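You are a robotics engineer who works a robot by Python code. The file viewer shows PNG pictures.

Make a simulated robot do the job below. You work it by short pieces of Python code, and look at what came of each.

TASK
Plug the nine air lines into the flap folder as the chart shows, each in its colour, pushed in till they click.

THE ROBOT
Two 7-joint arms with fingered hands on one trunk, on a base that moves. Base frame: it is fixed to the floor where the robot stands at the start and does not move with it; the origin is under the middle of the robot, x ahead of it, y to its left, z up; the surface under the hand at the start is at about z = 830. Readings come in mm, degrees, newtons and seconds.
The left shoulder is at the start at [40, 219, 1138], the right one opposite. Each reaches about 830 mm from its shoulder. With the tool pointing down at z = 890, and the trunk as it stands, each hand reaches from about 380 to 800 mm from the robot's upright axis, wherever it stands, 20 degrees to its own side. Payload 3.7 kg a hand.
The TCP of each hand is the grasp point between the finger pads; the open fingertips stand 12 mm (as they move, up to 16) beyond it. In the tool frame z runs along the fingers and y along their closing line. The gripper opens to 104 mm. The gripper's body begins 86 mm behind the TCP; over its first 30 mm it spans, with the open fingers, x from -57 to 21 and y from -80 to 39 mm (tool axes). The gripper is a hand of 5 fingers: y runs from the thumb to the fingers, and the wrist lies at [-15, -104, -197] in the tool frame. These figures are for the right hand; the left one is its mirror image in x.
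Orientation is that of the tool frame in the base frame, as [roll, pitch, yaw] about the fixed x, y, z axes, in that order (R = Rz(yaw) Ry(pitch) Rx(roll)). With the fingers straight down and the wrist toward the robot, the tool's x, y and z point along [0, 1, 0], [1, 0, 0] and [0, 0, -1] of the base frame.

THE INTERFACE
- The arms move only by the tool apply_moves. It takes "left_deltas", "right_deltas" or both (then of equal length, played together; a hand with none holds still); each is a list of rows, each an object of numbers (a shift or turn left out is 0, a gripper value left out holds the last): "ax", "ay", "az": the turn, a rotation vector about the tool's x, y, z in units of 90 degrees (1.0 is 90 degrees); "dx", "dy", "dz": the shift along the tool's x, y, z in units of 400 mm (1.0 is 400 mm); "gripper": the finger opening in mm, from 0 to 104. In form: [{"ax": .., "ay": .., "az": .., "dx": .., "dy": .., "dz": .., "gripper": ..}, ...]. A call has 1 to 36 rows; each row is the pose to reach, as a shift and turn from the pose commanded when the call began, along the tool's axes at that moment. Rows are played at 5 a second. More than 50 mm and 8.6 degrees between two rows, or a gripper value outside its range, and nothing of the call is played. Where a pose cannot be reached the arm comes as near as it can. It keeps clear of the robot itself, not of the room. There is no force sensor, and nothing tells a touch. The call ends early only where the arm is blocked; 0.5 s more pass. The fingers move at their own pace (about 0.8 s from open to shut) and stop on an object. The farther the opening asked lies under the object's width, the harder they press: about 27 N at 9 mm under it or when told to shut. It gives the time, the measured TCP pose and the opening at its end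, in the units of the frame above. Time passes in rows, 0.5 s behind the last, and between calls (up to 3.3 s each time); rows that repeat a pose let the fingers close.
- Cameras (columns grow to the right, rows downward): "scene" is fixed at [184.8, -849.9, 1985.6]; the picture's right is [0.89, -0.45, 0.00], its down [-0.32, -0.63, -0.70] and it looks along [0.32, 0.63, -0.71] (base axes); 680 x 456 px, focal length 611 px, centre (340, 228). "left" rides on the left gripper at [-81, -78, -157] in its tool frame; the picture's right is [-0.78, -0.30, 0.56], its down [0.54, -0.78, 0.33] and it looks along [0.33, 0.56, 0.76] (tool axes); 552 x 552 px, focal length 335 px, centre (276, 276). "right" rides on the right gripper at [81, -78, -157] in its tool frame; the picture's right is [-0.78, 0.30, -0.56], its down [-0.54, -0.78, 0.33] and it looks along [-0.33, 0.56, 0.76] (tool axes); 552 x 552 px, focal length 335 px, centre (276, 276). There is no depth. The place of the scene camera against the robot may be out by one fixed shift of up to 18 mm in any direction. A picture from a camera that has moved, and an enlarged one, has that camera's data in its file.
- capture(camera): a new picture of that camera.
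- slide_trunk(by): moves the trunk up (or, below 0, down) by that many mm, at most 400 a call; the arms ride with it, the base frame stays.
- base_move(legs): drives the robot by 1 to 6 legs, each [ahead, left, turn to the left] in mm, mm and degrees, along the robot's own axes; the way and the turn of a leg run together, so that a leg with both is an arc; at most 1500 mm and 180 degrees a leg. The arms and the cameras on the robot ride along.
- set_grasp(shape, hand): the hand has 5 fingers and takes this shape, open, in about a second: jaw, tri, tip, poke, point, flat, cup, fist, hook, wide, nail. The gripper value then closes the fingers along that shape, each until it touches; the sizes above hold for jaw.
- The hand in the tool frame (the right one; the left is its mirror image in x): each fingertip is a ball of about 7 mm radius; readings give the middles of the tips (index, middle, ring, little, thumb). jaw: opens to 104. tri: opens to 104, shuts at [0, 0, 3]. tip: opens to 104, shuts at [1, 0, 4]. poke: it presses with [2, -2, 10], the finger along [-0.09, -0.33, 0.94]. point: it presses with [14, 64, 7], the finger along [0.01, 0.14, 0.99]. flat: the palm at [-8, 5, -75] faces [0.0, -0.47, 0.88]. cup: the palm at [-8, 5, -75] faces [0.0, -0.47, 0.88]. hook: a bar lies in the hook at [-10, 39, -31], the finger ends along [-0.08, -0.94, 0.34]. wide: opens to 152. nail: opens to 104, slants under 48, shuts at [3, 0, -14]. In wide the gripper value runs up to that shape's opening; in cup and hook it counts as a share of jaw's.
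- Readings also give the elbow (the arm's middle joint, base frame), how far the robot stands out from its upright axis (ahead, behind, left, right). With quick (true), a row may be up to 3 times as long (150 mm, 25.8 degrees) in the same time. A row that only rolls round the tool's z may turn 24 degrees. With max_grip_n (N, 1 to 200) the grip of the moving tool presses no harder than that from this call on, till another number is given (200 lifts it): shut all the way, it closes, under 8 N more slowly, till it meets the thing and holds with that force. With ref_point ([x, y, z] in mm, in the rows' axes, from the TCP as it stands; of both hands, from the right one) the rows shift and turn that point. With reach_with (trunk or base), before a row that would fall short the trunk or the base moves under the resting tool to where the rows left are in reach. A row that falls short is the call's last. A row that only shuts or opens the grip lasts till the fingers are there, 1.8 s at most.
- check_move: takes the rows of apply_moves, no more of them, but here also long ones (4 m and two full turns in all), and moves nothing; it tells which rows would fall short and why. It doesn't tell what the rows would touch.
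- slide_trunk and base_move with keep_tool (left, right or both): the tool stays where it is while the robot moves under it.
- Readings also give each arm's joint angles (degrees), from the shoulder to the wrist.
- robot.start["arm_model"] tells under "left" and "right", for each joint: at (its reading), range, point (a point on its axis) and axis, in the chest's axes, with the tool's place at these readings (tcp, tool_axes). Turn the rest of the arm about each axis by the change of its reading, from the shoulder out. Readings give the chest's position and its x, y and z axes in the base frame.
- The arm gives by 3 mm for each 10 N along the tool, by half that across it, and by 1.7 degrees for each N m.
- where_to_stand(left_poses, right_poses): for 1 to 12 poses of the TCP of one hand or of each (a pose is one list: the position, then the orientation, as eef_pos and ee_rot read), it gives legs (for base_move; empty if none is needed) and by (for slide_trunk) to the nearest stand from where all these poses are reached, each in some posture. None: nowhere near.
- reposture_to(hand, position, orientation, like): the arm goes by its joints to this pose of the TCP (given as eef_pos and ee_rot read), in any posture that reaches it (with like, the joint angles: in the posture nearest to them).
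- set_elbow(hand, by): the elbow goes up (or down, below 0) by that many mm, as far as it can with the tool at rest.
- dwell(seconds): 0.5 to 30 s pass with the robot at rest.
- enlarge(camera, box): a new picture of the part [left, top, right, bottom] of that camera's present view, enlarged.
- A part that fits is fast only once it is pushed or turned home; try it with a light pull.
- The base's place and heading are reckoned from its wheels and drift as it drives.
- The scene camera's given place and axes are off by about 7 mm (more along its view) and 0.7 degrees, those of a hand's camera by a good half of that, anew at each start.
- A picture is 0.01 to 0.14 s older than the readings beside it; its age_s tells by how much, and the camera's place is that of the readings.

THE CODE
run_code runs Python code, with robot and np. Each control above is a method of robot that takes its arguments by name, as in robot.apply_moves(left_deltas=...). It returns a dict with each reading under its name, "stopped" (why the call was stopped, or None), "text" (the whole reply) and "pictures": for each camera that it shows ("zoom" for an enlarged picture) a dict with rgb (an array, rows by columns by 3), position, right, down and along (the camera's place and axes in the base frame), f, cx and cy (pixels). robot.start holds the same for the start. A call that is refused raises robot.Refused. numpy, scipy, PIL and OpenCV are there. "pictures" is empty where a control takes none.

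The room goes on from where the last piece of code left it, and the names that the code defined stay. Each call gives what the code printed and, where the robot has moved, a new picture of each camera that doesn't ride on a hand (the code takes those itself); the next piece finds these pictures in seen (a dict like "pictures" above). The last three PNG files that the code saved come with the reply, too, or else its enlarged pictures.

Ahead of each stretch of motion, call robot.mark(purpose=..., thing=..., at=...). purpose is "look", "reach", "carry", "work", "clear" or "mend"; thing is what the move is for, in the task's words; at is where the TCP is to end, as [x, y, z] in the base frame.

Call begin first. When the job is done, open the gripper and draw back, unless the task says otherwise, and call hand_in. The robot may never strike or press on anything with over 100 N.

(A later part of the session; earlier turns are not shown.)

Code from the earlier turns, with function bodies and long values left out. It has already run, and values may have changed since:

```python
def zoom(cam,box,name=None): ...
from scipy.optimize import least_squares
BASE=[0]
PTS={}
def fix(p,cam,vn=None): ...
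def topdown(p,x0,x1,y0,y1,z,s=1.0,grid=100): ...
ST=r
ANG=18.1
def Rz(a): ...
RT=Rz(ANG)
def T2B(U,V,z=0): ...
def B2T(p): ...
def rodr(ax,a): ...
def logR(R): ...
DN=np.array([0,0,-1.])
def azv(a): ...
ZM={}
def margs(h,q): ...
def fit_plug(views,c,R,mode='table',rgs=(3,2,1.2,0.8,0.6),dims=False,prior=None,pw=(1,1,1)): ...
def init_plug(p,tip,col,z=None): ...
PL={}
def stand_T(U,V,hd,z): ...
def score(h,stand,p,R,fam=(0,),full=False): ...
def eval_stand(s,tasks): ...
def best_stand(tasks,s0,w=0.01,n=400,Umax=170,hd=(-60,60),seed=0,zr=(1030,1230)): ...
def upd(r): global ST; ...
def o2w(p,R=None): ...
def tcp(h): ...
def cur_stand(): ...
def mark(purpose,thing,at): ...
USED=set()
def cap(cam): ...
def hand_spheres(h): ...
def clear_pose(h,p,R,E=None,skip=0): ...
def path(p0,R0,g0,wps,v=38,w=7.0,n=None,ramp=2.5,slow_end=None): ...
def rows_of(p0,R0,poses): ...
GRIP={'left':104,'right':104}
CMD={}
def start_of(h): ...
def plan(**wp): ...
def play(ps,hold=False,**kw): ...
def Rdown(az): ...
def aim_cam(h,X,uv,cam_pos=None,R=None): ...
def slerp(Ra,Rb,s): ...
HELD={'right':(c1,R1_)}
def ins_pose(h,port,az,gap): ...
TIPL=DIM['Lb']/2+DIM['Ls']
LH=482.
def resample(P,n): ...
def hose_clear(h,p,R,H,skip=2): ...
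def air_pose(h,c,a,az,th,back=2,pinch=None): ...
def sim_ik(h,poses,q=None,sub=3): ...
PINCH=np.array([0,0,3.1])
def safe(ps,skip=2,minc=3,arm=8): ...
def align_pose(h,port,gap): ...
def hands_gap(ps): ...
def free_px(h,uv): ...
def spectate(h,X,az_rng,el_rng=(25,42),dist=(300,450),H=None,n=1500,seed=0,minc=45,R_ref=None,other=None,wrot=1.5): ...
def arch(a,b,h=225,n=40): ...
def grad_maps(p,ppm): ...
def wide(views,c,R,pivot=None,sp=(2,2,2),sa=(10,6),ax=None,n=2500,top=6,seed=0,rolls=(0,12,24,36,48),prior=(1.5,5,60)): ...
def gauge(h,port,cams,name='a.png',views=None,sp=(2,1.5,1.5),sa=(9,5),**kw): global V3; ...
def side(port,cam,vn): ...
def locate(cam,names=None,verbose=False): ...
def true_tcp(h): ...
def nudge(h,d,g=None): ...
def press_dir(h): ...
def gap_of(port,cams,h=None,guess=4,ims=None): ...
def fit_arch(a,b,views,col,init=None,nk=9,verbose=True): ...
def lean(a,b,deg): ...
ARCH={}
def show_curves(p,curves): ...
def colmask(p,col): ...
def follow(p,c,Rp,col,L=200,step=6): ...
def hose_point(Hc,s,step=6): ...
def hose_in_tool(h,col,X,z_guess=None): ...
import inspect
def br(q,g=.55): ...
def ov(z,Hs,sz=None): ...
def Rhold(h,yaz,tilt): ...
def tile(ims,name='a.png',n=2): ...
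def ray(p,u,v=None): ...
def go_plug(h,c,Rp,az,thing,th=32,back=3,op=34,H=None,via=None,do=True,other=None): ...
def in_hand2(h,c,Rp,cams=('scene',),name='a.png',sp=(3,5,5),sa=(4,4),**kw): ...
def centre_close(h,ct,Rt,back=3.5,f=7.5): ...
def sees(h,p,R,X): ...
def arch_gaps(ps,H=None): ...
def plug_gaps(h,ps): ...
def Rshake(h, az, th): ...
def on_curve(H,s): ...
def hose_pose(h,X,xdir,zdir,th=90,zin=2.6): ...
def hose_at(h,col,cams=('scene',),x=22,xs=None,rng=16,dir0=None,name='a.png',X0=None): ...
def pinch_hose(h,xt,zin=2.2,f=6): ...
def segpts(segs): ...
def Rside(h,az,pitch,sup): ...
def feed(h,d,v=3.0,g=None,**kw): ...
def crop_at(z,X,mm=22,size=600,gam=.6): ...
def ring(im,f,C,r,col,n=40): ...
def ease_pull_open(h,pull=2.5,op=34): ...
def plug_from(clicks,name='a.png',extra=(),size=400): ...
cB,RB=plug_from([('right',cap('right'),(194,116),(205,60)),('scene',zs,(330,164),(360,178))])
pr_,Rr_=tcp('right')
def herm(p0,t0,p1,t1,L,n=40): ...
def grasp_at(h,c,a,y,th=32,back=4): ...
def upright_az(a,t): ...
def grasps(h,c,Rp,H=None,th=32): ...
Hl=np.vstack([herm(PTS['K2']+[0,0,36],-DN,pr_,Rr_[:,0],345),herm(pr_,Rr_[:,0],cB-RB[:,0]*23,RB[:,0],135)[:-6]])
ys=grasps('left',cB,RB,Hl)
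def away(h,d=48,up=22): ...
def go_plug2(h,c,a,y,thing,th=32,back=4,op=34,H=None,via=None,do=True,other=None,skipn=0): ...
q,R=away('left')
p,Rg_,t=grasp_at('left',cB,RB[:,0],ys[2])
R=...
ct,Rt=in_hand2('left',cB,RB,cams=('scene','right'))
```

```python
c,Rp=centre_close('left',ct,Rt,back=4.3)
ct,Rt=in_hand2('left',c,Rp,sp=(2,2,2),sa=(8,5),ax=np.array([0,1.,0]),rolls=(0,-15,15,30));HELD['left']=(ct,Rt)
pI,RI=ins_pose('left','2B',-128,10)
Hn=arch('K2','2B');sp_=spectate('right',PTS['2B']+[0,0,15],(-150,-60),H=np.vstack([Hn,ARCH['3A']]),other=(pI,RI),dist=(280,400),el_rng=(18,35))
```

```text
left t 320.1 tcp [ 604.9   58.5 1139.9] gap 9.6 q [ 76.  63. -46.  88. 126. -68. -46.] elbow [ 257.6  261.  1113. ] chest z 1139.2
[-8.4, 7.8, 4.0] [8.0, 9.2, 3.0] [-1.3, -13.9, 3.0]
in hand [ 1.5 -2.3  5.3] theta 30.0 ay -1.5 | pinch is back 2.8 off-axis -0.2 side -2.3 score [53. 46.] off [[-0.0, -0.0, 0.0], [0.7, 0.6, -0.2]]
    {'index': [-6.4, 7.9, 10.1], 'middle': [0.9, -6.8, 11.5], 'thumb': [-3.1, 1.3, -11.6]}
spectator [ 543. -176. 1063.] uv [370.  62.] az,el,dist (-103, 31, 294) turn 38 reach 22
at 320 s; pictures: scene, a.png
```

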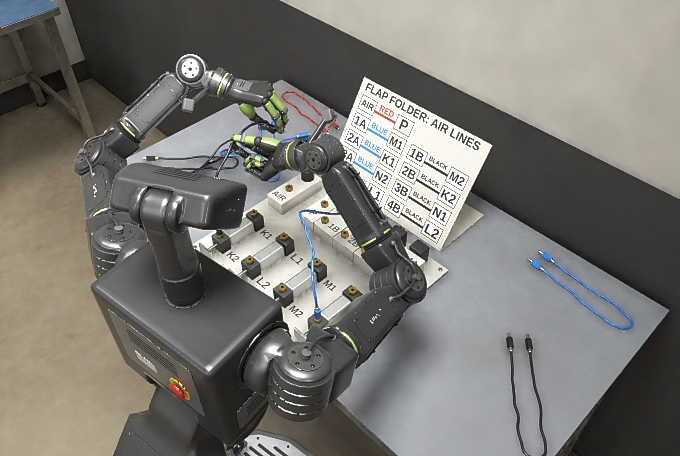

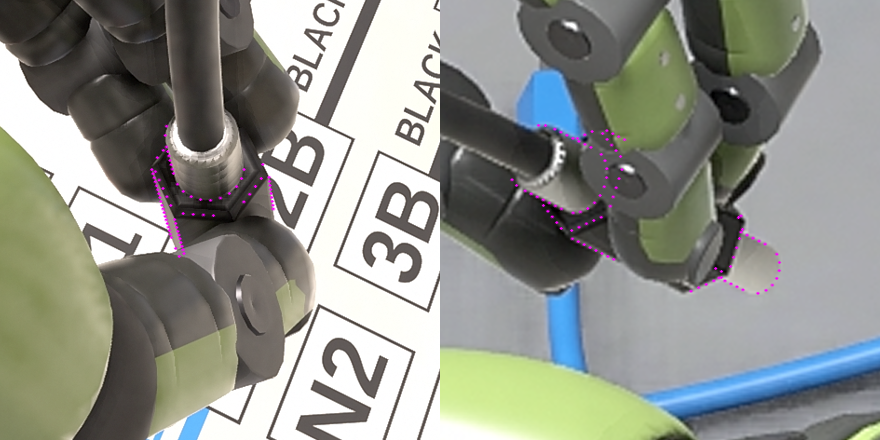

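```python
SCN=fix(cap('scene'),'scene')['position']
def los(h,p,R,X,o=None,E=None):
    """clearance of a hand (and forearm) from the line of sight o->X"""
    o=SCN if o is None else o;S=hand_spheres(h);P=S[:,:3]@R.T+p;r=S[:,3]
    if E is not None: w=p+R@ZM[h]['wt'];P=np.vstack([P]+[E+(w-E)*s for s in (0,.25,.5,.75)]);r=np.r_[r,60,50,48,48]
    d=(o-X)/np.linalg.norm(o-X);t=np.clip((P-X)@d,0,None);return int((np.linalg.norm(P-X-t[:,None]*d,axis=1)-r).min())
def spectate2(h,X,az_rng,el_rng=(18,38),dist=(280,480),H=None,n=2500,seed=0,minc=45,other=None,toward=None,wrot=1.5,R_ref=None,msc=18):
    g=np.random.default_rng(seed);p0,R0_=tcp(h);R_ref=R0_ if R_ref is None else R_ref;stn=stand_T(*cur_stand());out=[]
    for i in range(n):
        az=g.uniform(*az_rng);el=np.radians(g.uniform(*el_rng));d=g.uniform(*dist);o=X+d*(azv(az+ANG)*np.cos(el)+np.array([0,0,np.sin(el)]));uv=(g.uniform(60,500),g.uniform(50,500))
        if not free_px(h,uv): continue
        p,R=aim_cam(h,X,uv,o,rodr((X-o)/d,g.normal()*.5)@R_ref);rot=np.degrees(np.linalg.norm(logR(R@R0_.T)));cost=np.linalg.norm(p-p0)+wrot*rot+.4*d+2*np.degrees(el)
        if toward is not None: cost+=np.linalg.norm(p-toward[0])+wrot*np.degrees(np.linalg.norm(logR(R@toward[1].T)))
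        out.append((cost,p,R,uv,(round(az),round(np.degrees(el)),round(d)),rot))
    out.sort(key=lambda a:a[0])
    for cost,p,R,uv,info,rot in out:
        if min(clear_pose(h,p,R).values())<minc or los(h,p,R,X)<25: continue
        if H is not None and hose_clear(h,p,R,H,0)[0]<35: continue
        if other is not None and hands_gap({h:[(p,R)],('left' if h=='right' else 'right'):[other]})<60: continue
        sc=score(h,stn,p,R)
        if sc>msc: print('spectator',B2T(p).round(),'uv',np.round(uv),'az,el,dist',info,'turn',round(rot),'reach',int(sc));return p,R
cKB=PL['KB1'][0] if isinstance(PL['KB1'],(tuple,list)) else PL['KB1'];print({k:B2T(v[0]).round() for k,v in PL.items()})
sp_=spectate2('right',PTS['2B']+[0,0,15],(-100,-70),H=np.vstack([Hn,ARCH['3A']]),other=(pI,RI),toward=(cKB+[0,0,60],Rdown(120)))
```

```text
{'KA1': array([ 398., -397.,  828.]), 'KA2': array([ 394., -438.,  828.]), 'KB1': array([ 711., -582.,  828.]), 'KB2': array([ 738., -614.,  828.]), 'BA1': array([ 861., -557.,  828.]), 'BA2': array([ 819., -560.,  828.]), 'BB1': array([ 995., -501.,  828.]), 'BB2': array([ 953., -496.,  828.])}
spectator [ 547. -250.  985.] uv [197.  77.] az,el,dist (-80, 26, 284) turn 13 reach 26
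at 320 s; pictures: none, as the robot has not moved
```

```python
def delay(ps,h,k):
    """hand h waits k rows; the others hold at their end"""
    o={g:([(*start_of(h),GRIP[h])]*k+p if g==h else p) for g,p in ps.items()};N=max(len(p) for p in o.values());return {g:p+[p[-1]]*(N-len(p)) for g,p in o.items()}
pr_,Rr_=tcp('right');pl,Rl=tcp('left')
pR=[(pr_,Rr_,20),(pr_-Rr_[:,2]*3,Rr_,36)]+path(pr_-Rr_[:,2]*3,Rr_,36,[(pr_-Rr_[:,2]*70,Rr_,40,28),(T2B(540,-215,1110),slerp(Rr_,sp_[1],.6),40,36),(*sp_,40,30)])
pLf=path(pl,Rl,0,[(T2B(640,-40,1075),slerp(Rl,RI,.55),0,26),(pI+[0,0,55],RI,0,24),(pI,RI,0,14)])
ps=delay({'right':pR,'left':pLf},'left',5)
ok=safe(ps);print(hands_gap(ps),arch_gaps(ps),plug_gaps('left',ps))
if ok and hands_gap(ps)>30: mark('carry','second plug of the black line to port 2B',pI);play(ps);print(ST['left_fingertips'])
```

```text
right 22 rows {'table': 89, 'board': 50, 'chart': 185, 'wall': 343, 'plugs': 100} arm 46 q [ 35.  33. -30.  91. 119. -84.  89.] elbow [ 395. -605.  928.] margin 22 max j2 33
left 22 rows {'table': 107, 'board': 54, 'chart': 136, 'wall': 341, 'plugs': 48} arm 98 q [ 73.  34. -71.  74. 109. -62. -10.] elbow [ 380.  163. 1066.] margin 37 max j2 62
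75 {'l:3A': (23, 3)} {'3A': 44}
right t 326.4 tcp [ 546.3 -250.6  984.7] gap 39.9 q [ 34.  33. -30.  92. 118. -84.  90.] elbow [ 390.5 -609.   927.2] chest z 1141.4
   err [-0.7 -0.5 -0.1] [ 0.1  0.2 -0.3]
left t 326.4 tcp [ 656.  -115.5  924.6] gap 7.3 q [ 73.  34. -71.  74. 109. -62. -10.] elbow [ 378.4  161.3 1069.7] chest z 1141.4
   err [ 0.6  0.6 -0.6] [ 0.2 -0.1 -0.3]
[[-9.1, 6.9, 2.7], [9.3, 10.0, 3.6], [25.4, -3.6, -65.6], [36.2, -6.5, -70.7], [-0.9, -12.8, 3.6]]
at 327 s; pictures: scene
```

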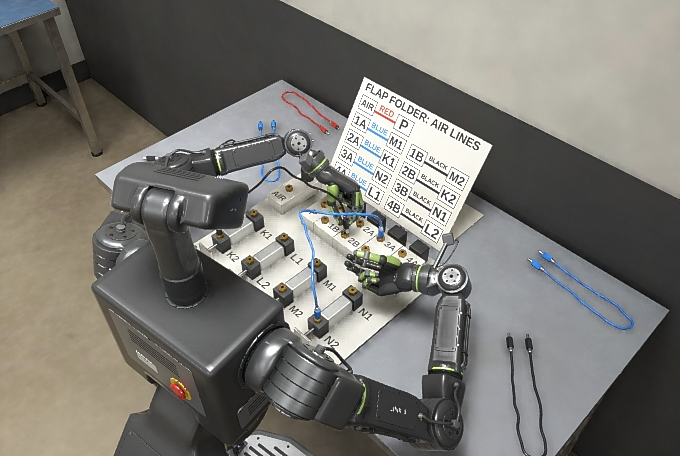

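```python
tip,Rp=gauge('left','2B',['left','scene','right'])
```

```text
tip-port (U,V,z) [-1.77, -10.47, 8.48] tilt [ -6.5 -18.3] score [38. 61. 60.] in hand [ 1.6 -0.3  8.3] theta 11.1 ay 5.7
   others [([-1.8, -10.5, 8.5], 159), ([-1.8, -10.5, 8.5], 159), ([-1.6, -10.1, 8.6], 120)]
at 337 s; pictures: a.png
```

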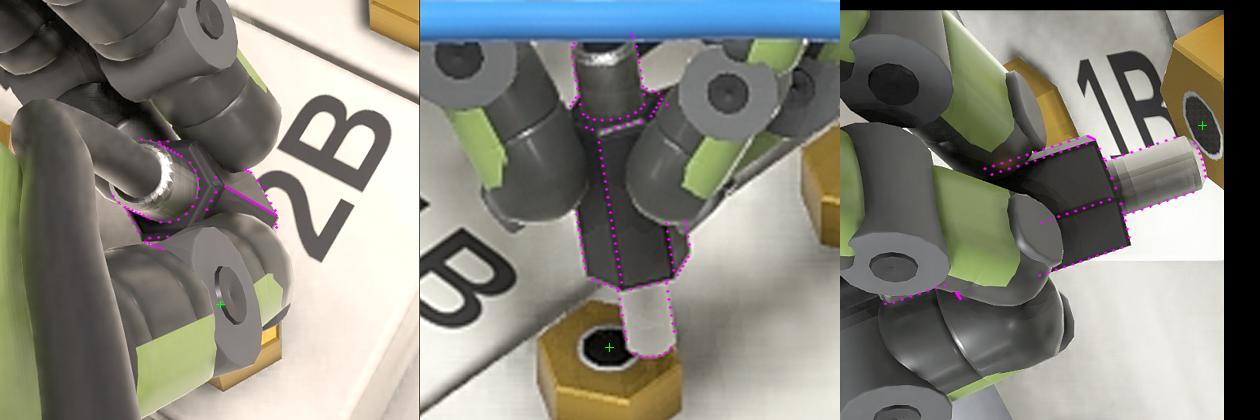

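```python
def to_align(h,port,gap,thing,lift=0):
    pa,Ra=align_pose(h,port,gap);p,R=tcp(h);ang=np.degrees(np.linalg.norm(logR(Ra@R.T)));n=max(2,int(np.ceil(max(ang/5,np.linalg.norm(pa-p)/6))));c,Rp=HELD[h];tl=c+Rp[:,0]*TIPL;t0,t1=p+R@tl,pa+Ra@tl;ps=[]
    for i in range(1,n+1):
        s=i/n;Ri=slerp(R,Ra,s);ps.append((t0+(t1-t0)*[s,s,s*s]-Ri@tl,Ri,0))
    ps={h:ps};ok=safe(ps,minc=0,arm=5);print(hands_gap(ps),arch_gaps(ps))
    if ok: mark('work',thing,pa-[0,0,17]);play(ps,hold=True)
    return pa,Ra
pa,Ra=to_align('left','2B',5,'second plug of the black line into port 2B')
tip,Rp=gauge('left','2B',['left','scene','right'],sp=(1.5,1,1),sa=(5,4))
```

```text
left 4 rows {'table': 105, 'board': 52, 'chart': 139, 'wall': 342, 'plugs': 39} arm 109 q [ 81.  33. -80.  83.  92. -62.   4.] elbow [ 391.  157. 1105.] margin 52 max j2 34
127 {'l:3A': (12, 3)}
left t 338.6 tcp [ 654.3 -117.9  922.2] gap 7.2 q [ 83.  33. -82.  84.  93. -61.   5.] elbow [ 391.3  158.3 1107.9] chest z 1137.8
   err [ 0.5 -1.6 -0.9] [-0.   0.   0.3]
tip-port (U,V,z) [0.11, -0.88, 5.62] tilt [-0.5 -0.5] score [30. 52. 47.] in hand [ 1.9 -1.2  6.8] theta 10.5 ay 5.6
   others [([0.1, -0.8, 5.6], 129), ([0.1, -0.8, 5.6], 128), ([0.1, -0.8, 5.5], 124)]
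at 339 s; pictures: scene, a.png
```

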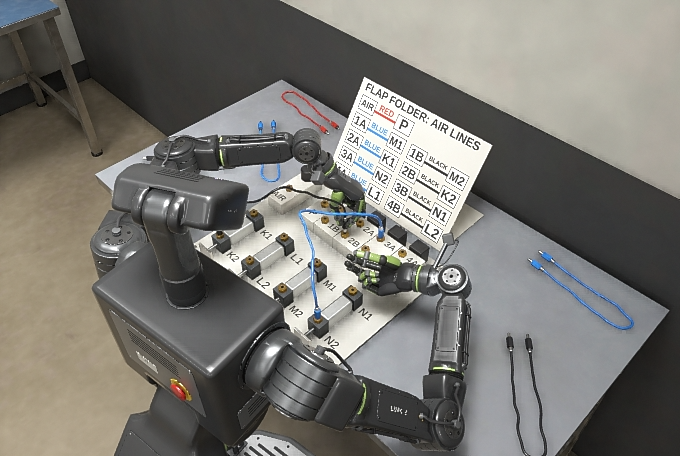

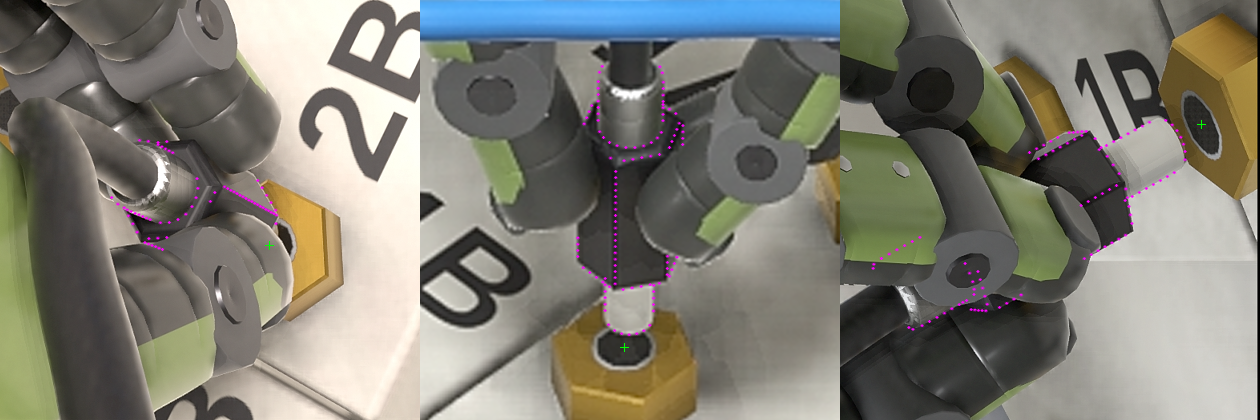

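```python
def feed_in(h,port,tip,depth=7):
    p,R=start_of(h);e=PTS[port]-tip;lat=np.r_[e[:2],0];dz=e[2]-depth;n=int(np.ceil(-dz/3.2));poses=[(p+lat+[0,0,dz*(i+1)/n],R,None) for i in range(n)]
    if np.linalg.norm(lat)>.5: poses=[(p+lat+[0,0,-.5],R,None)]+poses
    upd(robot.apply_moves(**{h+'_deltas':rows_of(p,R,poses)}));CMD[h]=poses[-1][:2];a,b=tcp(h);T=ST[h+'_fingertips'];print('tcp',B2T(a),'lag',B2T(a-CMD[h][0]),'tips',T[0],T[1],T[4])
feed_in('left','2B',tip)
tip,Rp=gauge('left','2B',['left','scene','right'],sp=(2,.7,.7),sa=(3,3))
```

```text
tcp [ 653.7 -117.4  911.4] lag [ 0.1 -2.   0.9] tips [-7.4, 5.4, 2.8] [9.3, 10.0, 3.6] [-0.9, -12.8, 3.6]
tip-port (U,V,z) [-0.07, -0.06, -4.26] tilt [-0.4 -0.6] score [29. 39. 49.] in hand [ 2.3 -1.3  5.8] theta 10.6 ay 5.6
   others [([-0.3, 0.1, -4.3], 116), ([-0.1, 0.0, -4.3], 113), ([-0.0, 0.3, -4.4], 112)]
at 340 s; pictures: scene, a.png
```

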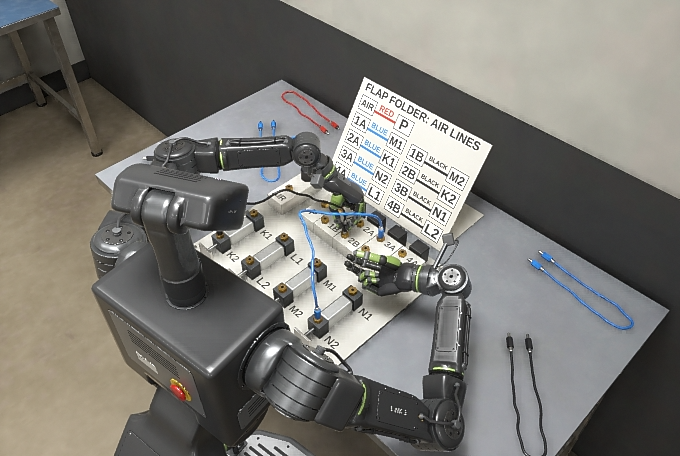

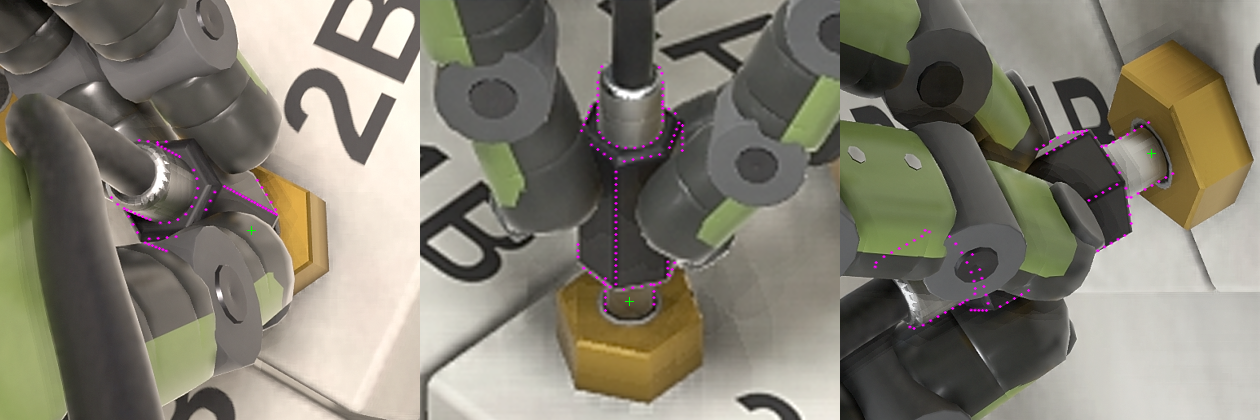

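```python
def press(h,port,depth,over=6.3,f=13,v=3.4):
    p,R=start_of(h);d,k=press_dir(h);s=cur_stand();r=PTS[port]-T2B(s[0],s[1]);r[2]=0;r/=np.linalg.norm(r);D=DN*(14-depth)+d*over-r*.12*over;n=int(np.ceil(-D[2]/v))
    poses=[(p,R,0)]+[(p+D*(i+1)/n,R,0) for i in range(n)];upd(robot.apply_moves(**{h+'_deltas':rows_of(p,R,poses)},max_grip_n=f));CMD[h]=poses[-1][:2];a,b=tcp(h);T=ST[h+'_fingertips'];print('tcp',B2T(a),'lag',B2T(a-CMD[h][0]),'tips',T[0],T[1],T[4])
def check(port,cams,h=None,guess=1):
    ims=[];g=gap_of(port,cams,h,guess=guess,ims=ims);tile(ims,'a.png',4);return g
press('left','2B',4.3,over=6.8)
check('2B',['left','scene','right'],'left')
```

```text
tcp [ 653.1 -117.3  900.7] lag [ 0.9 -1.4  6.7] tips [-7.8, 5.1, 2.4] [8.3, 9.1, 3.2] [-2.8, -13.1, 2.9]
2B gap -0.2 tilt [0.1 1.1] score [29. 34. 23.] [np.float64(-0.9), np.float64(-0.9)]
at 342 s; pictures: scene, a.png
```

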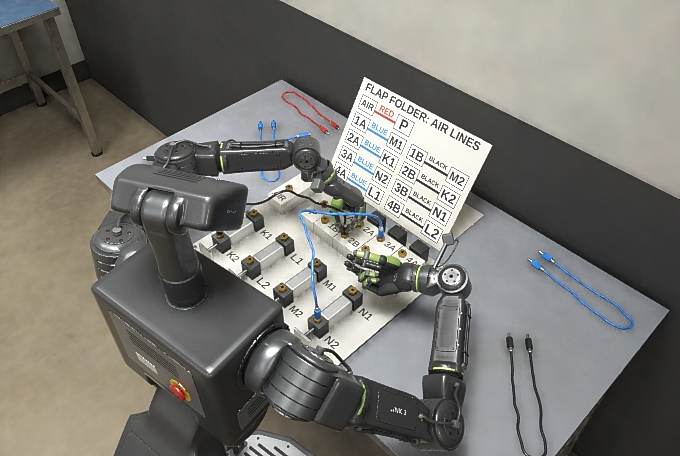

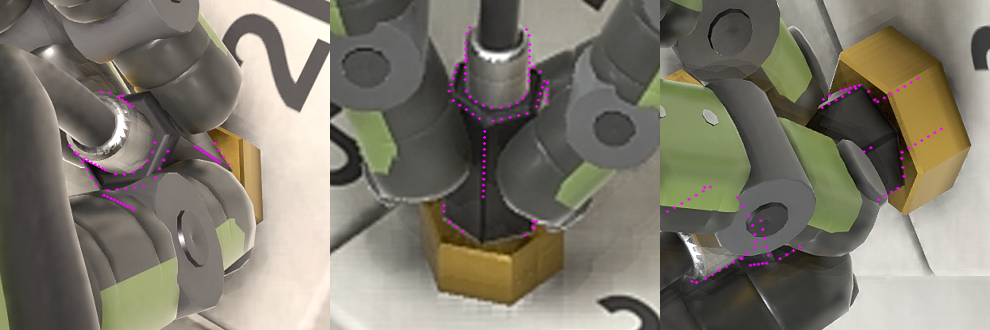

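```python
def let_go(h,port,thing,more=(),pull=2.5,op=36,d=50,up=15,other=None,do=True):
    p,R=start_of(h);c=tcp(h)[0];q=c+[0,0,.6];q2=q+[0,0,pull];pre=[((p+q)/2,R,0),(q,R,0),(q2,R,0),(q2,R,0),(q2,R,op/2),(q2,R,op)];a,_=away(h,d,up)
    ps={h:pre+path(q2,R,op,[(a,R,op,18)]+list(more))}
    if other:
        for g,w in other.items(): ps[g]=[(*start_of(g),GRIP[g])]*6+path(*start_of(g),GRIP[g],w)
        N=max(map(len,ps.values()));ps={g:v+[v[-1]]*(N-len(v)) for g,v in ps.items()}
    USED.discard(port);ok=safe(ps,minc=0,arm=5);USED.add(port);print(hands_gap(ps),arch_gaps(ps))
    if ok and do: mark('clear',thing,ps[h][-1][0]);play(ps)
    return ps
a,R=away('left',50,15)
ps=let_go('left','2B','black line 2B-K2',more=[(a+T2B(25,45,0)+[0,0,70],R@rodr(np.array([0,1.,0]),np.radians(-10)),36,26)])
check('2B',['left','scene','right'])
tile([br(cap('left'),.8),br(cap('right'),.8),br(zoom('scene',[200,120,440,340]),.8)],'b.png',3)
```

```text
left 15 rows {'table': 79, 'board': 26, 'chart': 101, 'wall': 273, 'plugs': 26} arm 121 q [ 88.  23. -74.  44. 108. -78. -21.] elbow [ 424.  108. 1133.] margin 36 max j2 33
125 {'l:3A': (15, 4)}
left t 346.5 tcp [723.4 -52.4 983.6] gap 35.7 q [ 87.  24. -72.  46. 106. -78. -19.] elbow [ 422.1  117.2 1127. ] chest z 1138.4
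   err [-0.8  0.7 -1.8] [0.1 0.1 0.6]
2B gap -0.24 tilt [1.1 0.3] score [85. 87. 92.] [np.float64(-0.2), np.float64(-0.2)]
at 347 s; pictures: scene, a.png, b.png
```

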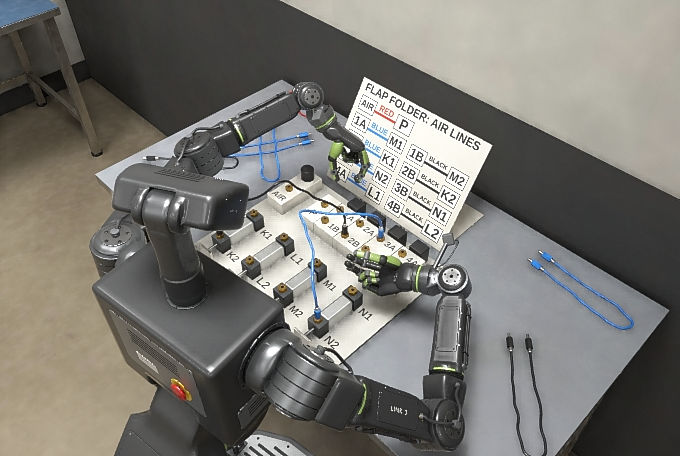

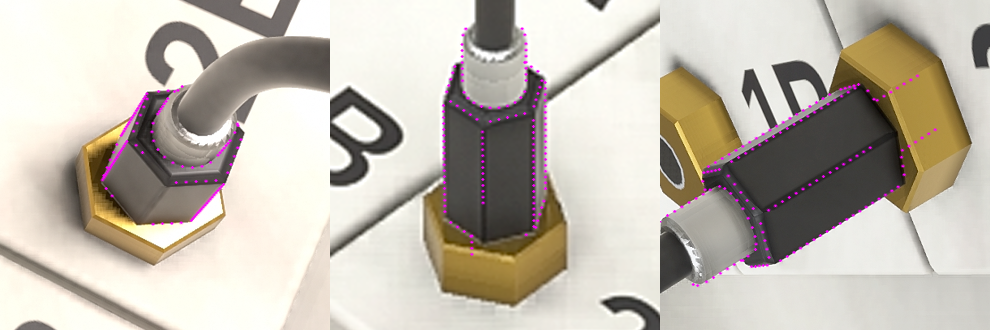

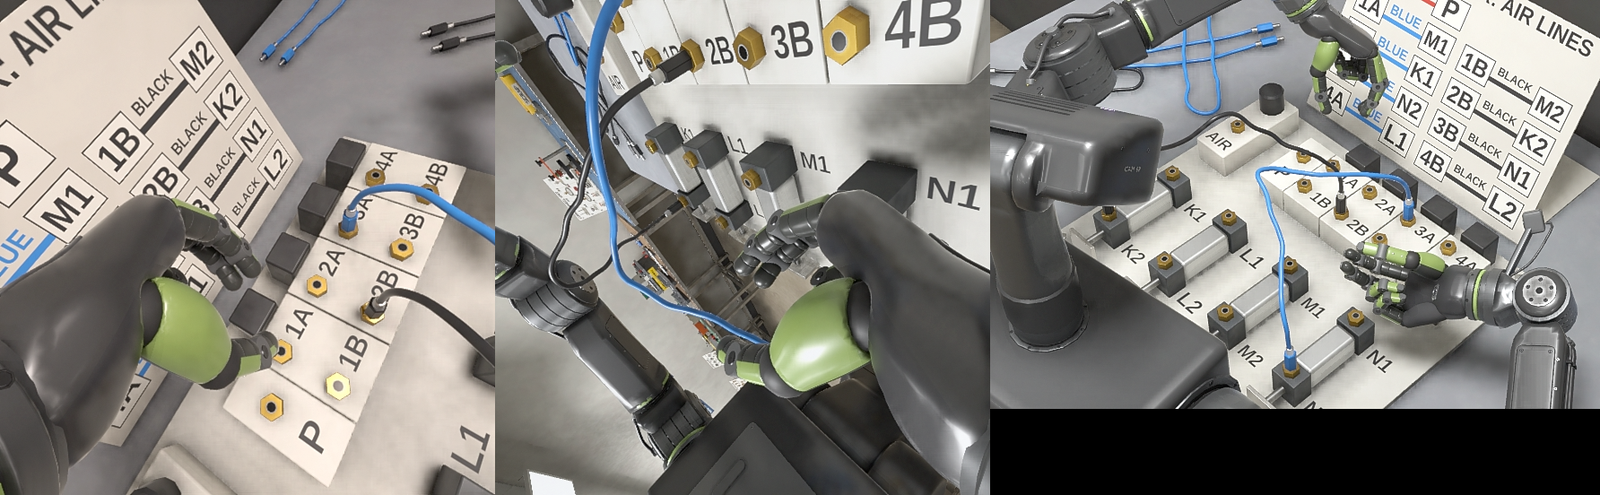

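```python
sf=fix(dict(zoom('scene',[190,140,400,280]),base=BASE[0]),'scene');rf=fix(cap('right'),'right',locate('right'));lf=fix(cap('left'),'left',locate('left'))
tile([br(sf,.7),br(rf,.7)],'a.png',2)
```

```text
at 347 s; pictures: a.png
```

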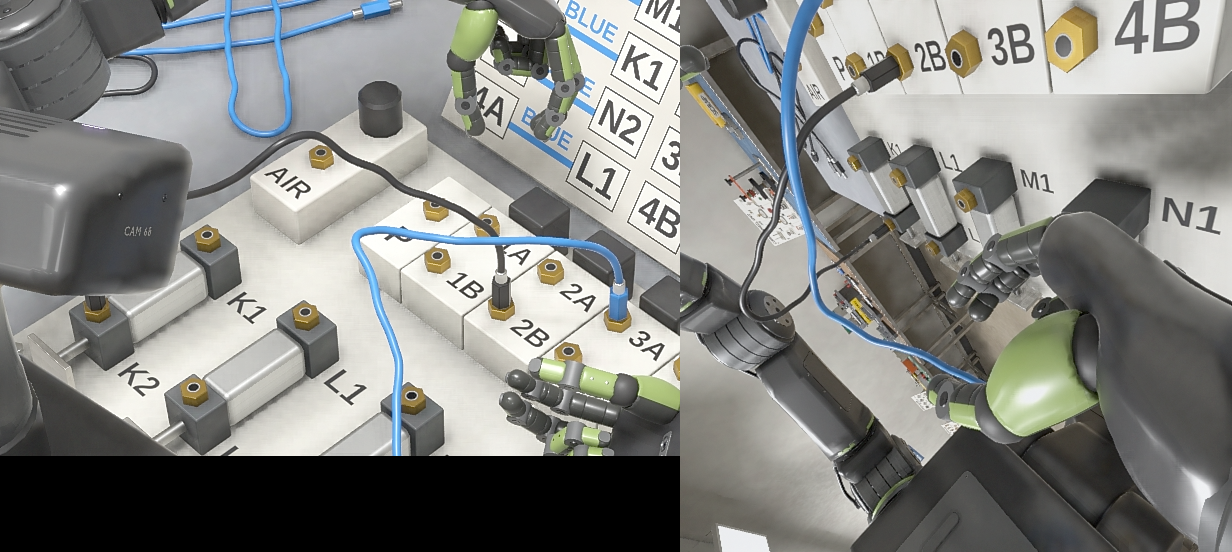

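```python
def arch_from(a,b,obs,init=None,n=25):
    """obs: [(picture, polyline of clicked pixels)]; each click must lie on the projected curve"""
    A,B=PTS[a]+[0,0,36],PTS[b]+[0,0,36];pts=[resample(np.array(P,float),max(8,2*len(P))) for _,P in obs]
    def res(x):
        P=np.vstack([A,x.reshape(-1,3),B]);r=[(np.linalg.norm(np.diff(P,axis=0),axis=1)-LH/(n-1))*2];Q=np.vstack([A-[0,0,20],P,B-[0,0,20]]);w=np.full(n,.6);w[10:15]=.15;r.append((np.diff(Q,2,axis=0)*w[:,None]).ravel())
        for (p,_),C in zip(obs,pts):
            zc=np.maximum((P-p['position'])@p['along'],30);q=P-p['position'];uv=np.c_[p['cx']+p['f']*(q@p['right'])/zc,p['cy']+p['f']*(q@p['down'])/zc];d=np.diff(uv,axis=0);t=np.clip(np.einsum('cij,ij->ci',C[:,None]-uv[None,:-1],d)/(d*d).sum(1),0,1)
            D=np.linalg.norm(C[:,None]-uv[None,:-1]-t[...,None]*d[None],axis=2);i=D.argmin(1);r.append(D.min(1)*zc[i]/p['f'])
        return np.concatenate(r)
    fs=[least_squares(res,resample(P0,n)[1:-1].ravel(),max_nfev=30,diff_step=1e-5) for P0 in (init or [lean(a,b,d) for d in (-40,0,40)])];s=min(fs,key=lambda f:f.cost);P=np.vstack([A,s.x.reshape(-1,3),B])
    print(a,b,'cost',[round(f.cost) for f in fs],(P[2:-1:2]@RT).round().astype(int).tolist());return resample(P,80)
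ARCH['2B']=arch_from('2B','K2',[(sf,[(501,270),(498,240),(480,215),(450,203),(405,190),(365,165),(330,142),(305,134),(280,142),(250,165),(215,188),(192,195)]),(rf,[(172,92),(140,112),(120,140),(104,180),(98,220),(80,250),(70,285),(68,308),(85,318),(110,305),(135,278),(165,262),(190,243)])])
print((ARCH['3A'][::max(1,len(ARCH['3A'])//12)]@RT).round().astype(int).tolist())
```

```text
2B K2 cost [914, 610, 72] [[647, -114, 958], [626, -105, 991], [598, -87, 1014], [575, -66, 1039], [552, -47, 1066], [518, -34, 1082], [494, -17, 1059], [483, 10, 1031], [468, 39, 1008], [448, 65, 984], [433, 89, 955]]
[[708, -188, 919], [689, -178, 952], [656, -164, 973], [620, -148, 985], [584, -131, 994], [551, -110, 1001], [518, -92, 1013], [495, -123, 1019], [476, -156, 1010], [456, -188, 999], [437, -218, 984], [427, -244, 957], [427, -256, 919]]
at 347 s; pictures: none, as the robot has not moved
```

```python
za=zoom('scene',[125,105,265,200]);zb=zoom('scene',[215,85,355,190]);tile([br(za,.8),br(zb,.8)],'a.png',2);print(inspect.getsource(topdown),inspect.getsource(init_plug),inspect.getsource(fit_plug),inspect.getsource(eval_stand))
```

```text
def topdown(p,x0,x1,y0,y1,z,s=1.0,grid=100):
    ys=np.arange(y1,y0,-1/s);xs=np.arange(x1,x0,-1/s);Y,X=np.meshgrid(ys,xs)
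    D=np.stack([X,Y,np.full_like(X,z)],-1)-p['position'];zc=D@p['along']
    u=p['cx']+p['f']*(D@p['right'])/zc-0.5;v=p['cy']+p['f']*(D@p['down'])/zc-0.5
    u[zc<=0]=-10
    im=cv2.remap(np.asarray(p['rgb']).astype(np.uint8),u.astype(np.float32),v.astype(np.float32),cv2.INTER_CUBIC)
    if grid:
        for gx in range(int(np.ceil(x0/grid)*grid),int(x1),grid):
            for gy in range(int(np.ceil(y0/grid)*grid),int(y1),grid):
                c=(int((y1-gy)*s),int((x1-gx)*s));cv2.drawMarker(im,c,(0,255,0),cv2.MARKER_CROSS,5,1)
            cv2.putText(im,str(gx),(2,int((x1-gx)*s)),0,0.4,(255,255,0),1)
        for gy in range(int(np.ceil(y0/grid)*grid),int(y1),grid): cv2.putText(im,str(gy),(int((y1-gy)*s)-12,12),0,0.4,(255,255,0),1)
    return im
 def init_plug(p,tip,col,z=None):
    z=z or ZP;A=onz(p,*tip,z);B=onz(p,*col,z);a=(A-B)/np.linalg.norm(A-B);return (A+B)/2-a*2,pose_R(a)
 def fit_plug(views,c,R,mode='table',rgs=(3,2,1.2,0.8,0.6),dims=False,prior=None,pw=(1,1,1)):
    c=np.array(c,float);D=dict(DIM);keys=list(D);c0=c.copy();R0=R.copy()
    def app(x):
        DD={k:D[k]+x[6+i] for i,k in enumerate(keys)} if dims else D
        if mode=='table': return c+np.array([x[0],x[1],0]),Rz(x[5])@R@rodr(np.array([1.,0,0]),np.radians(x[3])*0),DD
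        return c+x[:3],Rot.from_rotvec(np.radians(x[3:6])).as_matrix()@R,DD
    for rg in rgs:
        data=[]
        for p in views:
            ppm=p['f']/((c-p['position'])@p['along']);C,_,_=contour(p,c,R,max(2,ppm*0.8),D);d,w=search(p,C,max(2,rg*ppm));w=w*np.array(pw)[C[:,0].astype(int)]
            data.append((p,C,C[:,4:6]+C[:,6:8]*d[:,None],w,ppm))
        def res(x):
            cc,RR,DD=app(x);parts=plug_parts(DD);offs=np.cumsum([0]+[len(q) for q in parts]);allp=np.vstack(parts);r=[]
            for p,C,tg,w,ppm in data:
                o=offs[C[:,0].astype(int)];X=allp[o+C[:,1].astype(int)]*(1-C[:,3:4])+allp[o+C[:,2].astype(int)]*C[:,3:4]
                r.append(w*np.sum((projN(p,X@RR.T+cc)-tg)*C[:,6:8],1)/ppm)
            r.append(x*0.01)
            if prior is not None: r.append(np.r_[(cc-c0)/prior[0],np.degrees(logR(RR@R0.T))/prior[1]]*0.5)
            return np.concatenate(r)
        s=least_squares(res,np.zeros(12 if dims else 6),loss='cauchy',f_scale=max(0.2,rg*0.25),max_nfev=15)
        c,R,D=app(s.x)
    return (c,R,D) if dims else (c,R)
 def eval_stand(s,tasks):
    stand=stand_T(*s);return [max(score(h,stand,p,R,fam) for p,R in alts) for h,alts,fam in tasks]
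at 347 s; pictures: a.png
```

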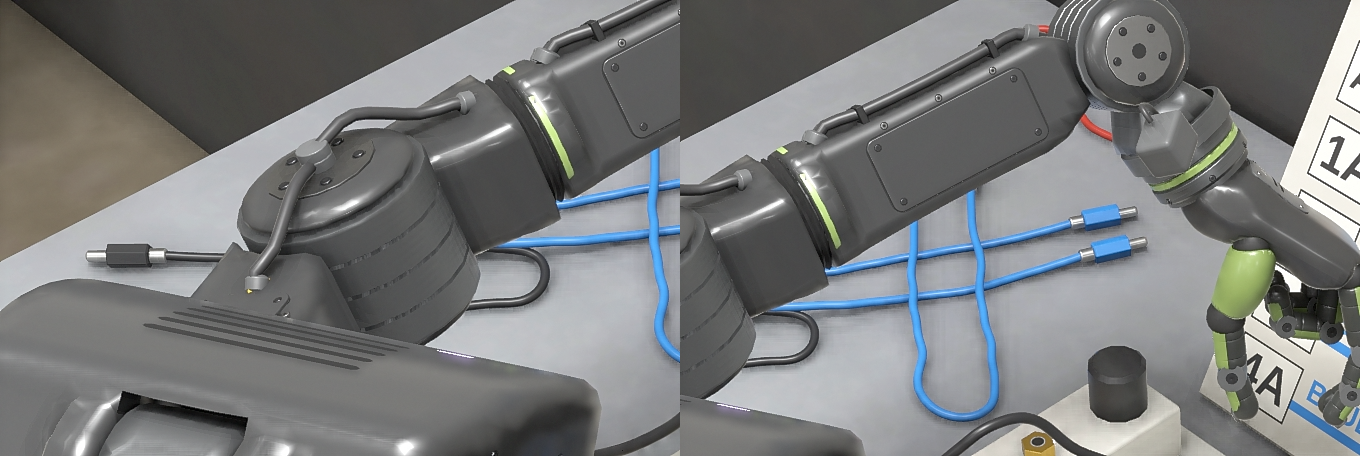

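```python
def port_pose(h,port,az,th,gap=0): return air_pose(h,PTS[port]+[0,0,13+gap],DN,az,th,4)
def port_table(port,hs=('left','right'),ths=(28,12),A=None,step=15):
    A=np.vstack(list(ARCH.values())) if A is None else A
    for h in hs:
        azs=range(-210,16,step) if h=='left' else range(-15,211,step)
        for th in ths:
            o=[]
            for az in azs:
                p,R=port_pose(h,port,az,th);c=clear_pose(h,p,R,skip=2);o.append(f"{az}:{hose_clear(h,p,R,A,0)[0]}"+('' if min(c.values())>12 else '!%d'%min(c.values())))
            print(port,h,th,' '.join(o))
for pt in ('M2','1B','M1','1A','L1','3B','L2'): port_table(pt)
```

```text
M2 left 28 -210:-22 -195:-49 -180:-54 -165:-49 -150:-31 -135:0 -120:31 -105:36 -90:41 -75:48 -60:56 -45:63 -30:68 -15:55 0:39 15:23
M2 left 12 -210:-26 -195:-43 -180:-39 -165:-15 -150:11 -135:21 -120:23 -105:26 -90:29 -75:34 -60:39 -45:45 -30:44 -15:32 0:19 15:8
M2 right 28 -15:33 0:42 15:33 30:26 45:21 60:18 75:8 90:-1 105:-7 120:-22 135:-29 150:-18 165:-10 180:-6 195:-5 210:-7
M2 right 12 -15:8 0:6 15:22 30:20 45:21 60:16 75:5 90:3 105:1 120:-1 135:-8 150:-19 165:-23 180:-32 195:-29 210:-26
1B left 28 -210:17 -195:12 -180:14 -165:22 -150:33 -135:45 -120:32 -105:12 -90:0 -75:-8 -60:-42 -45:-51 -30:-16 -15:-17 0:-18 15:-18
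1B left 12 -210:21 -195:18 -180:13 -165:15 -150:23 -135:1 -120:-12 -105:0 -90:-10 -75:-39 -60:-48 -45:-34 -30:-38 -15:-26 0:-18 15:-18
1B right 28 -15:20 0:13 15:-12 30:-46 45:-47!7 60:-17!-1 75:-20!-7 90:-27!-6 105:-22!7 120:-15 135:-9 150:3 165:10 180:21 195:34 210:42
1B right 12 -15:14 0:13 15:19 30:-4 45:-33 60:-51!10 75:-41!10 90:-29!7 105:-17 120:-12 135:-3 150:-1 165:6 180:13 195:23 210:35
M1 left 28 -210:-24 -195:-20 -180:-21 -165:-20 -150:-14 -135:-13 -120:-37 -105:-33 -90:-3 -75:2 -60:3 -45:3 -30:-5 -15:-18 0:-22 15:-10
M1 left 12 -210:-21 -195:-27 -180:-39 -165:-35 -150:-42 -135:-48 -120:-32 -105:-28 -90:-24 -75:-21 -60:-21 -45:-26 -30:-24 -15:-19 0:-7 15:4
M1 right 28 -15:-30 0:-10 15:-4 30:-7 45:-17 60:-20 75:-22 90:-5 105:15 120:10 135:7 150:3 165:-8 180:-11 195:-22 210:-22
M1 right 12 -15:-48 0:-37 15:-19 30:-21 45:-28 60:-22 75:-15 90:-11 105:0 120:6 135:6 150:0 165:-7 180:-13 195:-16 210:-19
1A left 28 -210:36 -195:44 -180:55 -165:67 -150:75 -135:80 -120:71 -105:54 -90:43 -75:18 -60:-20 -45:-55 -30:-36 -15:-28 0:-22 15:-8
1A left 12 -210:32 -195:37 -180:45 -165:56 -150:61 -135:40 -120:28 -105:30 -90:18 -75:-7 -60:-19 -45:-10 -30:1 -15:4 0:13 15:22
1A right 28 -15:34 0:31 15:13 30:-25!5 45:-57!11 60:-32 75:-22 90:-6 105:7 120:17 135:31 150:43 165:55 180:63 195:72 210:76
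1A right 12 -15:42 0:32 15:20 30:14 45:-2 60:-18 75:-13 90:3 105:10 120:23 135:30 150:36 165:46 180:57 195:67 210:75
L1 left 28 -210:30 -195:39 -180:50 -165:52 -150:49 -135:39 -120:28 -105:5 -90:-17 -75:-28 -60:-15 -45:-1 -30:12 -15:23 0:8 15:-15
L1 left 12 -210:31 -195:36 -180:42 -165:40 -150:33 -135:17 -120:0 -105:-17 -90:-29 -75:-28 -60:-19 -45:-9 -30:0 -15:7 0:-9 15:-20
L1 right 28 -15:-16 0:-28 15:-15 30:1 45:15 60:18 75:6 90:-15 105:-37 120:-25 135:-25 150:-19 165:-34 180:-23 195:1 210:24
L1 right 12 -15:0 0:-13 15:-27 30:-30 45:-21 60:-11 75:-2 90:5 105:-5 120:-18 135:-20 150:-11 165:-22 180:-37 195:-27 210:-9
3B left 28 -210:2 -195:7!4 -180:-1!-5 -165:1!0 -150:-8!-11 -135:-4!-3 -120:-12!1 -105:-41!7 -90:-33!-6 -75:-27!-7 -60:-20!-1 -45:-15!7 -30:-6 -15:-7 0:-3 15:3
3B left 12 -210:6 -195:8!9 -180:0!1 -165:0!5 -150:-4!2 -135:-8!3 -120:-20!6 -105:-11!9 -90:-13!7 -75:-18!8 -60:-19!10 -45:-13 -30:-8 -15:-11 0:-8 15:-10
3B right 28 -15:-44 0:-29 15:-8 30:-5 45:8 60:21 75:9!11 90:-1!7 105:-10!7 120:0!1 135:0!-3 150:-8!-11 165:-4!0 180:-2!-5 195:-1!4 210:-3
3B right 12 -15:-12 0:-12 15:-20 30:-12 45:0 60:10 75:-1!8 90:-9!7 105:0!9 120:-4!6 135:-7!2 150:-9!2 165:-9!5 180:-11!1 195:-7!9 210:-10
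L2 left 28 -210:1 -195:-2 -180:-6 -165:-13 -150:-25 -135:-30 -120:-14 -105:-1 -90:4 -75:6 -60:22 -45:29 -30:34 -15:42 0:46 15:53
L2 left 12 -210:-29 -195:-25 -180:-20 -165:-19 -150:-11 -135:-1 -120:10 -105:10 -90:5 -75:10 -60:22 -45:32 -30:31 -15:33 0:37 15:26
L2 right 28 -15:31 0:47 15:60 30:73 45:82 60:77 75:71 90:64 105:53 120:28 135:5 150:-13 165:-27 180:-27 195:-28 210:-47
L2 right 12 -15:17 0:29 15:41 30:54 45:66 60:60 75:54 90:48 105:42 120:38 135:34 150:24 165:11 180:1 195:2 210:-22
at 347 s; pictures: none, as the robot has not moved
```

```python
pk=('left',[(T2B(454,406,831),Rdown(-92))],(0,))
tM2=('left',[port_pose('left','M2',a,28) for a in (-110,-95,-80,-65,-50)],(0,));t1B=('left',[port_pose('left','1B',a,28) for a in (-130,-145)],(0,));t1Bb=('left',[port_pose('left','1B',a,12) for a in (-145,-160)],(0,))
hold=('right',[(T2B(470,-130,1190),Rside('right',a,-10,60)) for a in (100,115,130)],(0,))
s0=(*cur_stand()[:3],1140)
print('all',best_stand([pk,tM2,t1B,t1Bb,hold],(120,-50,0,1140),n=250))
print('ins',best_stand([tM2,t1B,t1Bb,hold],(120,-200,8,1140),n=250))
print('pick',best_stand([pk],(120,-100,8,1140),n=200,w=.03));print(cur_stand(),eval_stand(s0,[tM2,t1B,t1Bb,hold]))
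```

```text
all (array([  52.9,   74. ,  -13. , 1221.2]), array([47., 35., 37., 35., 35.]))
ins (array([  52.9,   74. ,  -13. , 1221.2]), array([35., 37., 35., 35.]))
pick (array([ 129.8,  -66. ,    7.7, 1150.8]), array([35.]))
[ 133.6 -261.1    7.8 1138.4] [np.float64(1.6334415932809918), np.float64(48.14797807845741), np.float64(49.53082520844791), np.float64(35.50297898302706)]
at 347 s; pictures: none, as the robot has not moved
```

```python
for sd in (1,2):
    print(best_stand([pk,tM2,t1B,t1Bb,hold],(130,-150,0,1140),n=350,w=.03,seed=sd))
for s in ((60,0,-5,1140),(60,0,-5,1180),(80,-30,0,1180),(50,-20,0,1160),(40,-40,5,1140)):
    stn=stand_T(*s);print(s,np.round(eval_stand(s,[pk,tM2,t1B,t1Bb,hold])),[int(score('left',stn,*port_pose('left','M2',a,28))) for a in (-120,-105,-90,-75,-60)],[int(score('left',stn,T2B(454,406,831),Rdown(a))) for a in (-100,-90,-80)])
```

```text
(array([  74.6,   55.8,   -5.6, 1218.5]), array([46., 34., 36., 35., 36.]))
(array([  57.6,   67. ,  -12.2, 1230. ]), array([47., 35., 38., 37., 37.]))
(60, 0, -5, 1140) [38. 23. 45. 43. 37.] [25, 21, 20, 18, 0] [36, 38, 42]
(60, 0, -5, 1180) [41. 25. 41. 41. 35.] [28, 24, 23, 18, 1] [38, 40, 44]
(80, -30, 0, 1180) [40. 21. 45. 41. 35.] [24, 20, 18, 17, 0] [35, 39, 41]
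(50, -20, 0, 1160) [38. 27. 27. 26. 32.] [30, 25, 23, 19, 3] [34, 37, 41]
(40, -40, 5, 1140) [34. 29. 11. 11. 34.] [32, 27, 24, 21, 1] [28, 35, 37]
at 347 s; pictures: none, as the robot has not moved
```

```python
def rel_pose(p,R,s_from,s_to):
    """the pose that rides with the robot from stand s_from to stand s_to"""
    Q=Rz(s_to[2]-s_from[2]);a=T2B(s_from[0],s_from[1]);b=T2B(s_to[0],s_to[1]);a=np.r_[a[:2],0];b=np.r_[b[:2],0];return b+Q@(p-a),Q@R
def sweep(s1,H=None):
    s0=np.array(cur_stand()[:3],float);s1=np.array(s1,float);A=np.vstack(list(ARCH.values()));o={}
    for h in ('left','right'):
        p,R=tcp(h);E=o2w(np.array(ST[h+'_elbow']));m=[]
        for u in np.linspace(0,1,14):
            s=s0+(s1-s0)*u;q,Rq=rel_pose(p,R,s0,s);Eq=rel_pose(E,R,s0,s)[0];w=q+Rq@ZM[h]['wt'];F=np.array([Eq+(w-Eq)*k for k in np.linspace(0,1,6)])
            m.append((min(clear_pose(h,q,Rq,Eq).values()),hose_clear(h,q,Rq,A,0)[0],int(np.linalg.norm(F[:,None]-A[None],axis=2).min()-55)))
        o[h]=np.min(m,0).tolist()
    print('sweep room/arch/forearm',o);return min(min(v) for v in o.values())
S1=(62,35,-8);s0=cur_stand()
pL,RL=rel_pose(T2B(430,400,1000),Rdown(-92),S1,s0);pR,RR=rel_pose(T2B(480,60,1210),Rside('right',105,0,20),S1,s0);print(B2T(pL),B2T(pR))
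pl,Rl=tcp('left');pr_,Rr_=tcp('right')
ps=plan(left=[(T2B(690,70,1060),slerp(Rl,RL,.3),30,36),(T2B(560,185,1060),slerp(Rl,RL,.7),26,36),(pL,RL,22,32)],right=[(pr_+T2B(10,-35,0)+[0,0,70],slerp(Rr_,RR,.2),40,20),(pR,RR,40,22)])
ok=safe(ps);print(hands_gap(ps),arch_gaps(ps))
```

```text
[ 388.3  190.3 1000. ] [ 529.  -123.2 1210. ]
left 18 rows {'table': 171, 'board': 110, 'chart': 113, 'wall': 274, 'plugs': 101} arm 146 q [ 76.  95. -66. 103. 129. -89. -73.] elbow [  89.  278. 1151.] margin 13 max j2 95
right 18 rows {'table': 92, 'board': 54, 'chart': 189, 'wall': 344, 'plugs': 102} arm 45 q [ 63.  21. -35. 112.  83. -61. 102.] elbow [ 487. -536. 1015.] margin 30 max j2 38
234 {}
at 347 s; pictures: scene
```

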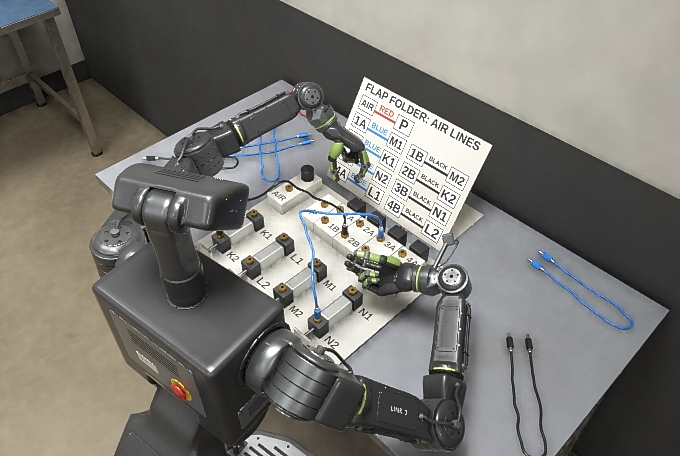

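```python
def fc(h,wps,S,dz=0):
    """forecast of waypoints given for stand S (trunk higher by dz), starting from the present posture"""
    w=[(rel_pose(p,R,S,cur_stand())[0]-[0,0,dz],rel_pose(p,R,S,cur_stand())[1]) for p,R in wps];out=[];p0,R0_=tcp(h);P=[];idx=[]
    for p,R in w: P+=path(p0,R0_,30,[(p,R)]);p0,R0_=p,R;idx.append(len(P)-1)
    o=sim_ik(h,P);print(S,dz,'max j2',int(max(a[0][1] for a in o)),'min margin',int(min(margs(h,a[0]) for a in o)),'err',round(max(a[2] for a in o),1),[(int(o[i][0][0]),int(o[i][0][1]),int(margs(h,o[i][0]))) for i in idx]);return o
for S in ((62,35,-8),(40,90,-8),(30,120,-12)):
  for dz in (0,70):
    fc('left',[(T2B(480,390,980),Rhold('left',-85,15)),(T2B(454,406,831),Rdown(-92)),(T2B(500,380,1050),Rhold('left',-60,35)),(T2B(540,230,1330),Rside('left',-60,0,0)),(T2B(520,300,1100),port_pose('left','M2',-105,30)[1]),(T2B(470,200,1070),port_pose('left','M2',-105,30)[1]),(T2B(426,-136,1050),port_pose('left','M2',-105,30)[1]),port_pose('left','M2',-105,30),(T2B(560,-100,1150),port_pose('left','1B',-140,50)[1]),port_pose('left','1B',-145,20)],S,dz)
```

```text
(62, 35, -8) 0 max j2 146 min margin 1 err 183.2 [(59, 91, 22), (49, 88, 37), (74, 103, 1), (23, 136, 1), (8, 109, 30), (3, 121, 14), (-65, 146, 1), (-65, 146, 1), (-65, 146, 1), (-65, 146, 1)]
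(62, 35, -8) 70 max j2 146 min margin 1 err 170.1 [(50, 89, 20), (41, 82, 36), (91, 102, 1), (20, 127, 1), (13, 98, 31), (-7, 109, 11), (-65, 146, 1), (-65, 146, 1), (-65, 146, 1), (-65, 146, 1)]
(40, 90, -8) 0 max j2 146 min margin 1 err 216.6 [(60, 84, 27), (50, 81, 43), (58, 99, 1), (10, 146, 1), (-10, 116, 30), (-11, 133, 13), (-65, 146, 1), (-65, 146, 1), (-65, 146, 1), (-65, 146, 1)]
(40, 90, -8) 70 max j2 146 min margin 1 err 387.8 [(51, 83, 26), (43, 76, 44), (85, 97, 1), (2, 140, 1), (-16, 112, 30), (-21, 141, 5), (-65, 146, 1), (-65, 146, 1), (-65, 146, 1), (-65, 146, 1)]
(30, 120, -12) 0 max j2 146 min margin 1 err 226.5 [(60, 89, 25), (50, 84, 42), (61, 103, 1), (11, 146, 1), (-4, 119, 27), (-9, 139, 7), (-65, 146, 1), (-65, 146, 1), (-65, 146, 1), (-65, 146, 1)]
(30, 120, -12) 70 max j2 146 min margin 1 err 465.7 [(50, 87, 24), (42, 79, 43), (82, 100, 1), (2, 146, 1), (-11, 113, 27), (-20, 146, 1), (-65, 146, 1), (-65, 146, 1), (-65, 146, 1), (-65, 146, 1)]
at 347 s; pictures: none, as the robot has not moved
```

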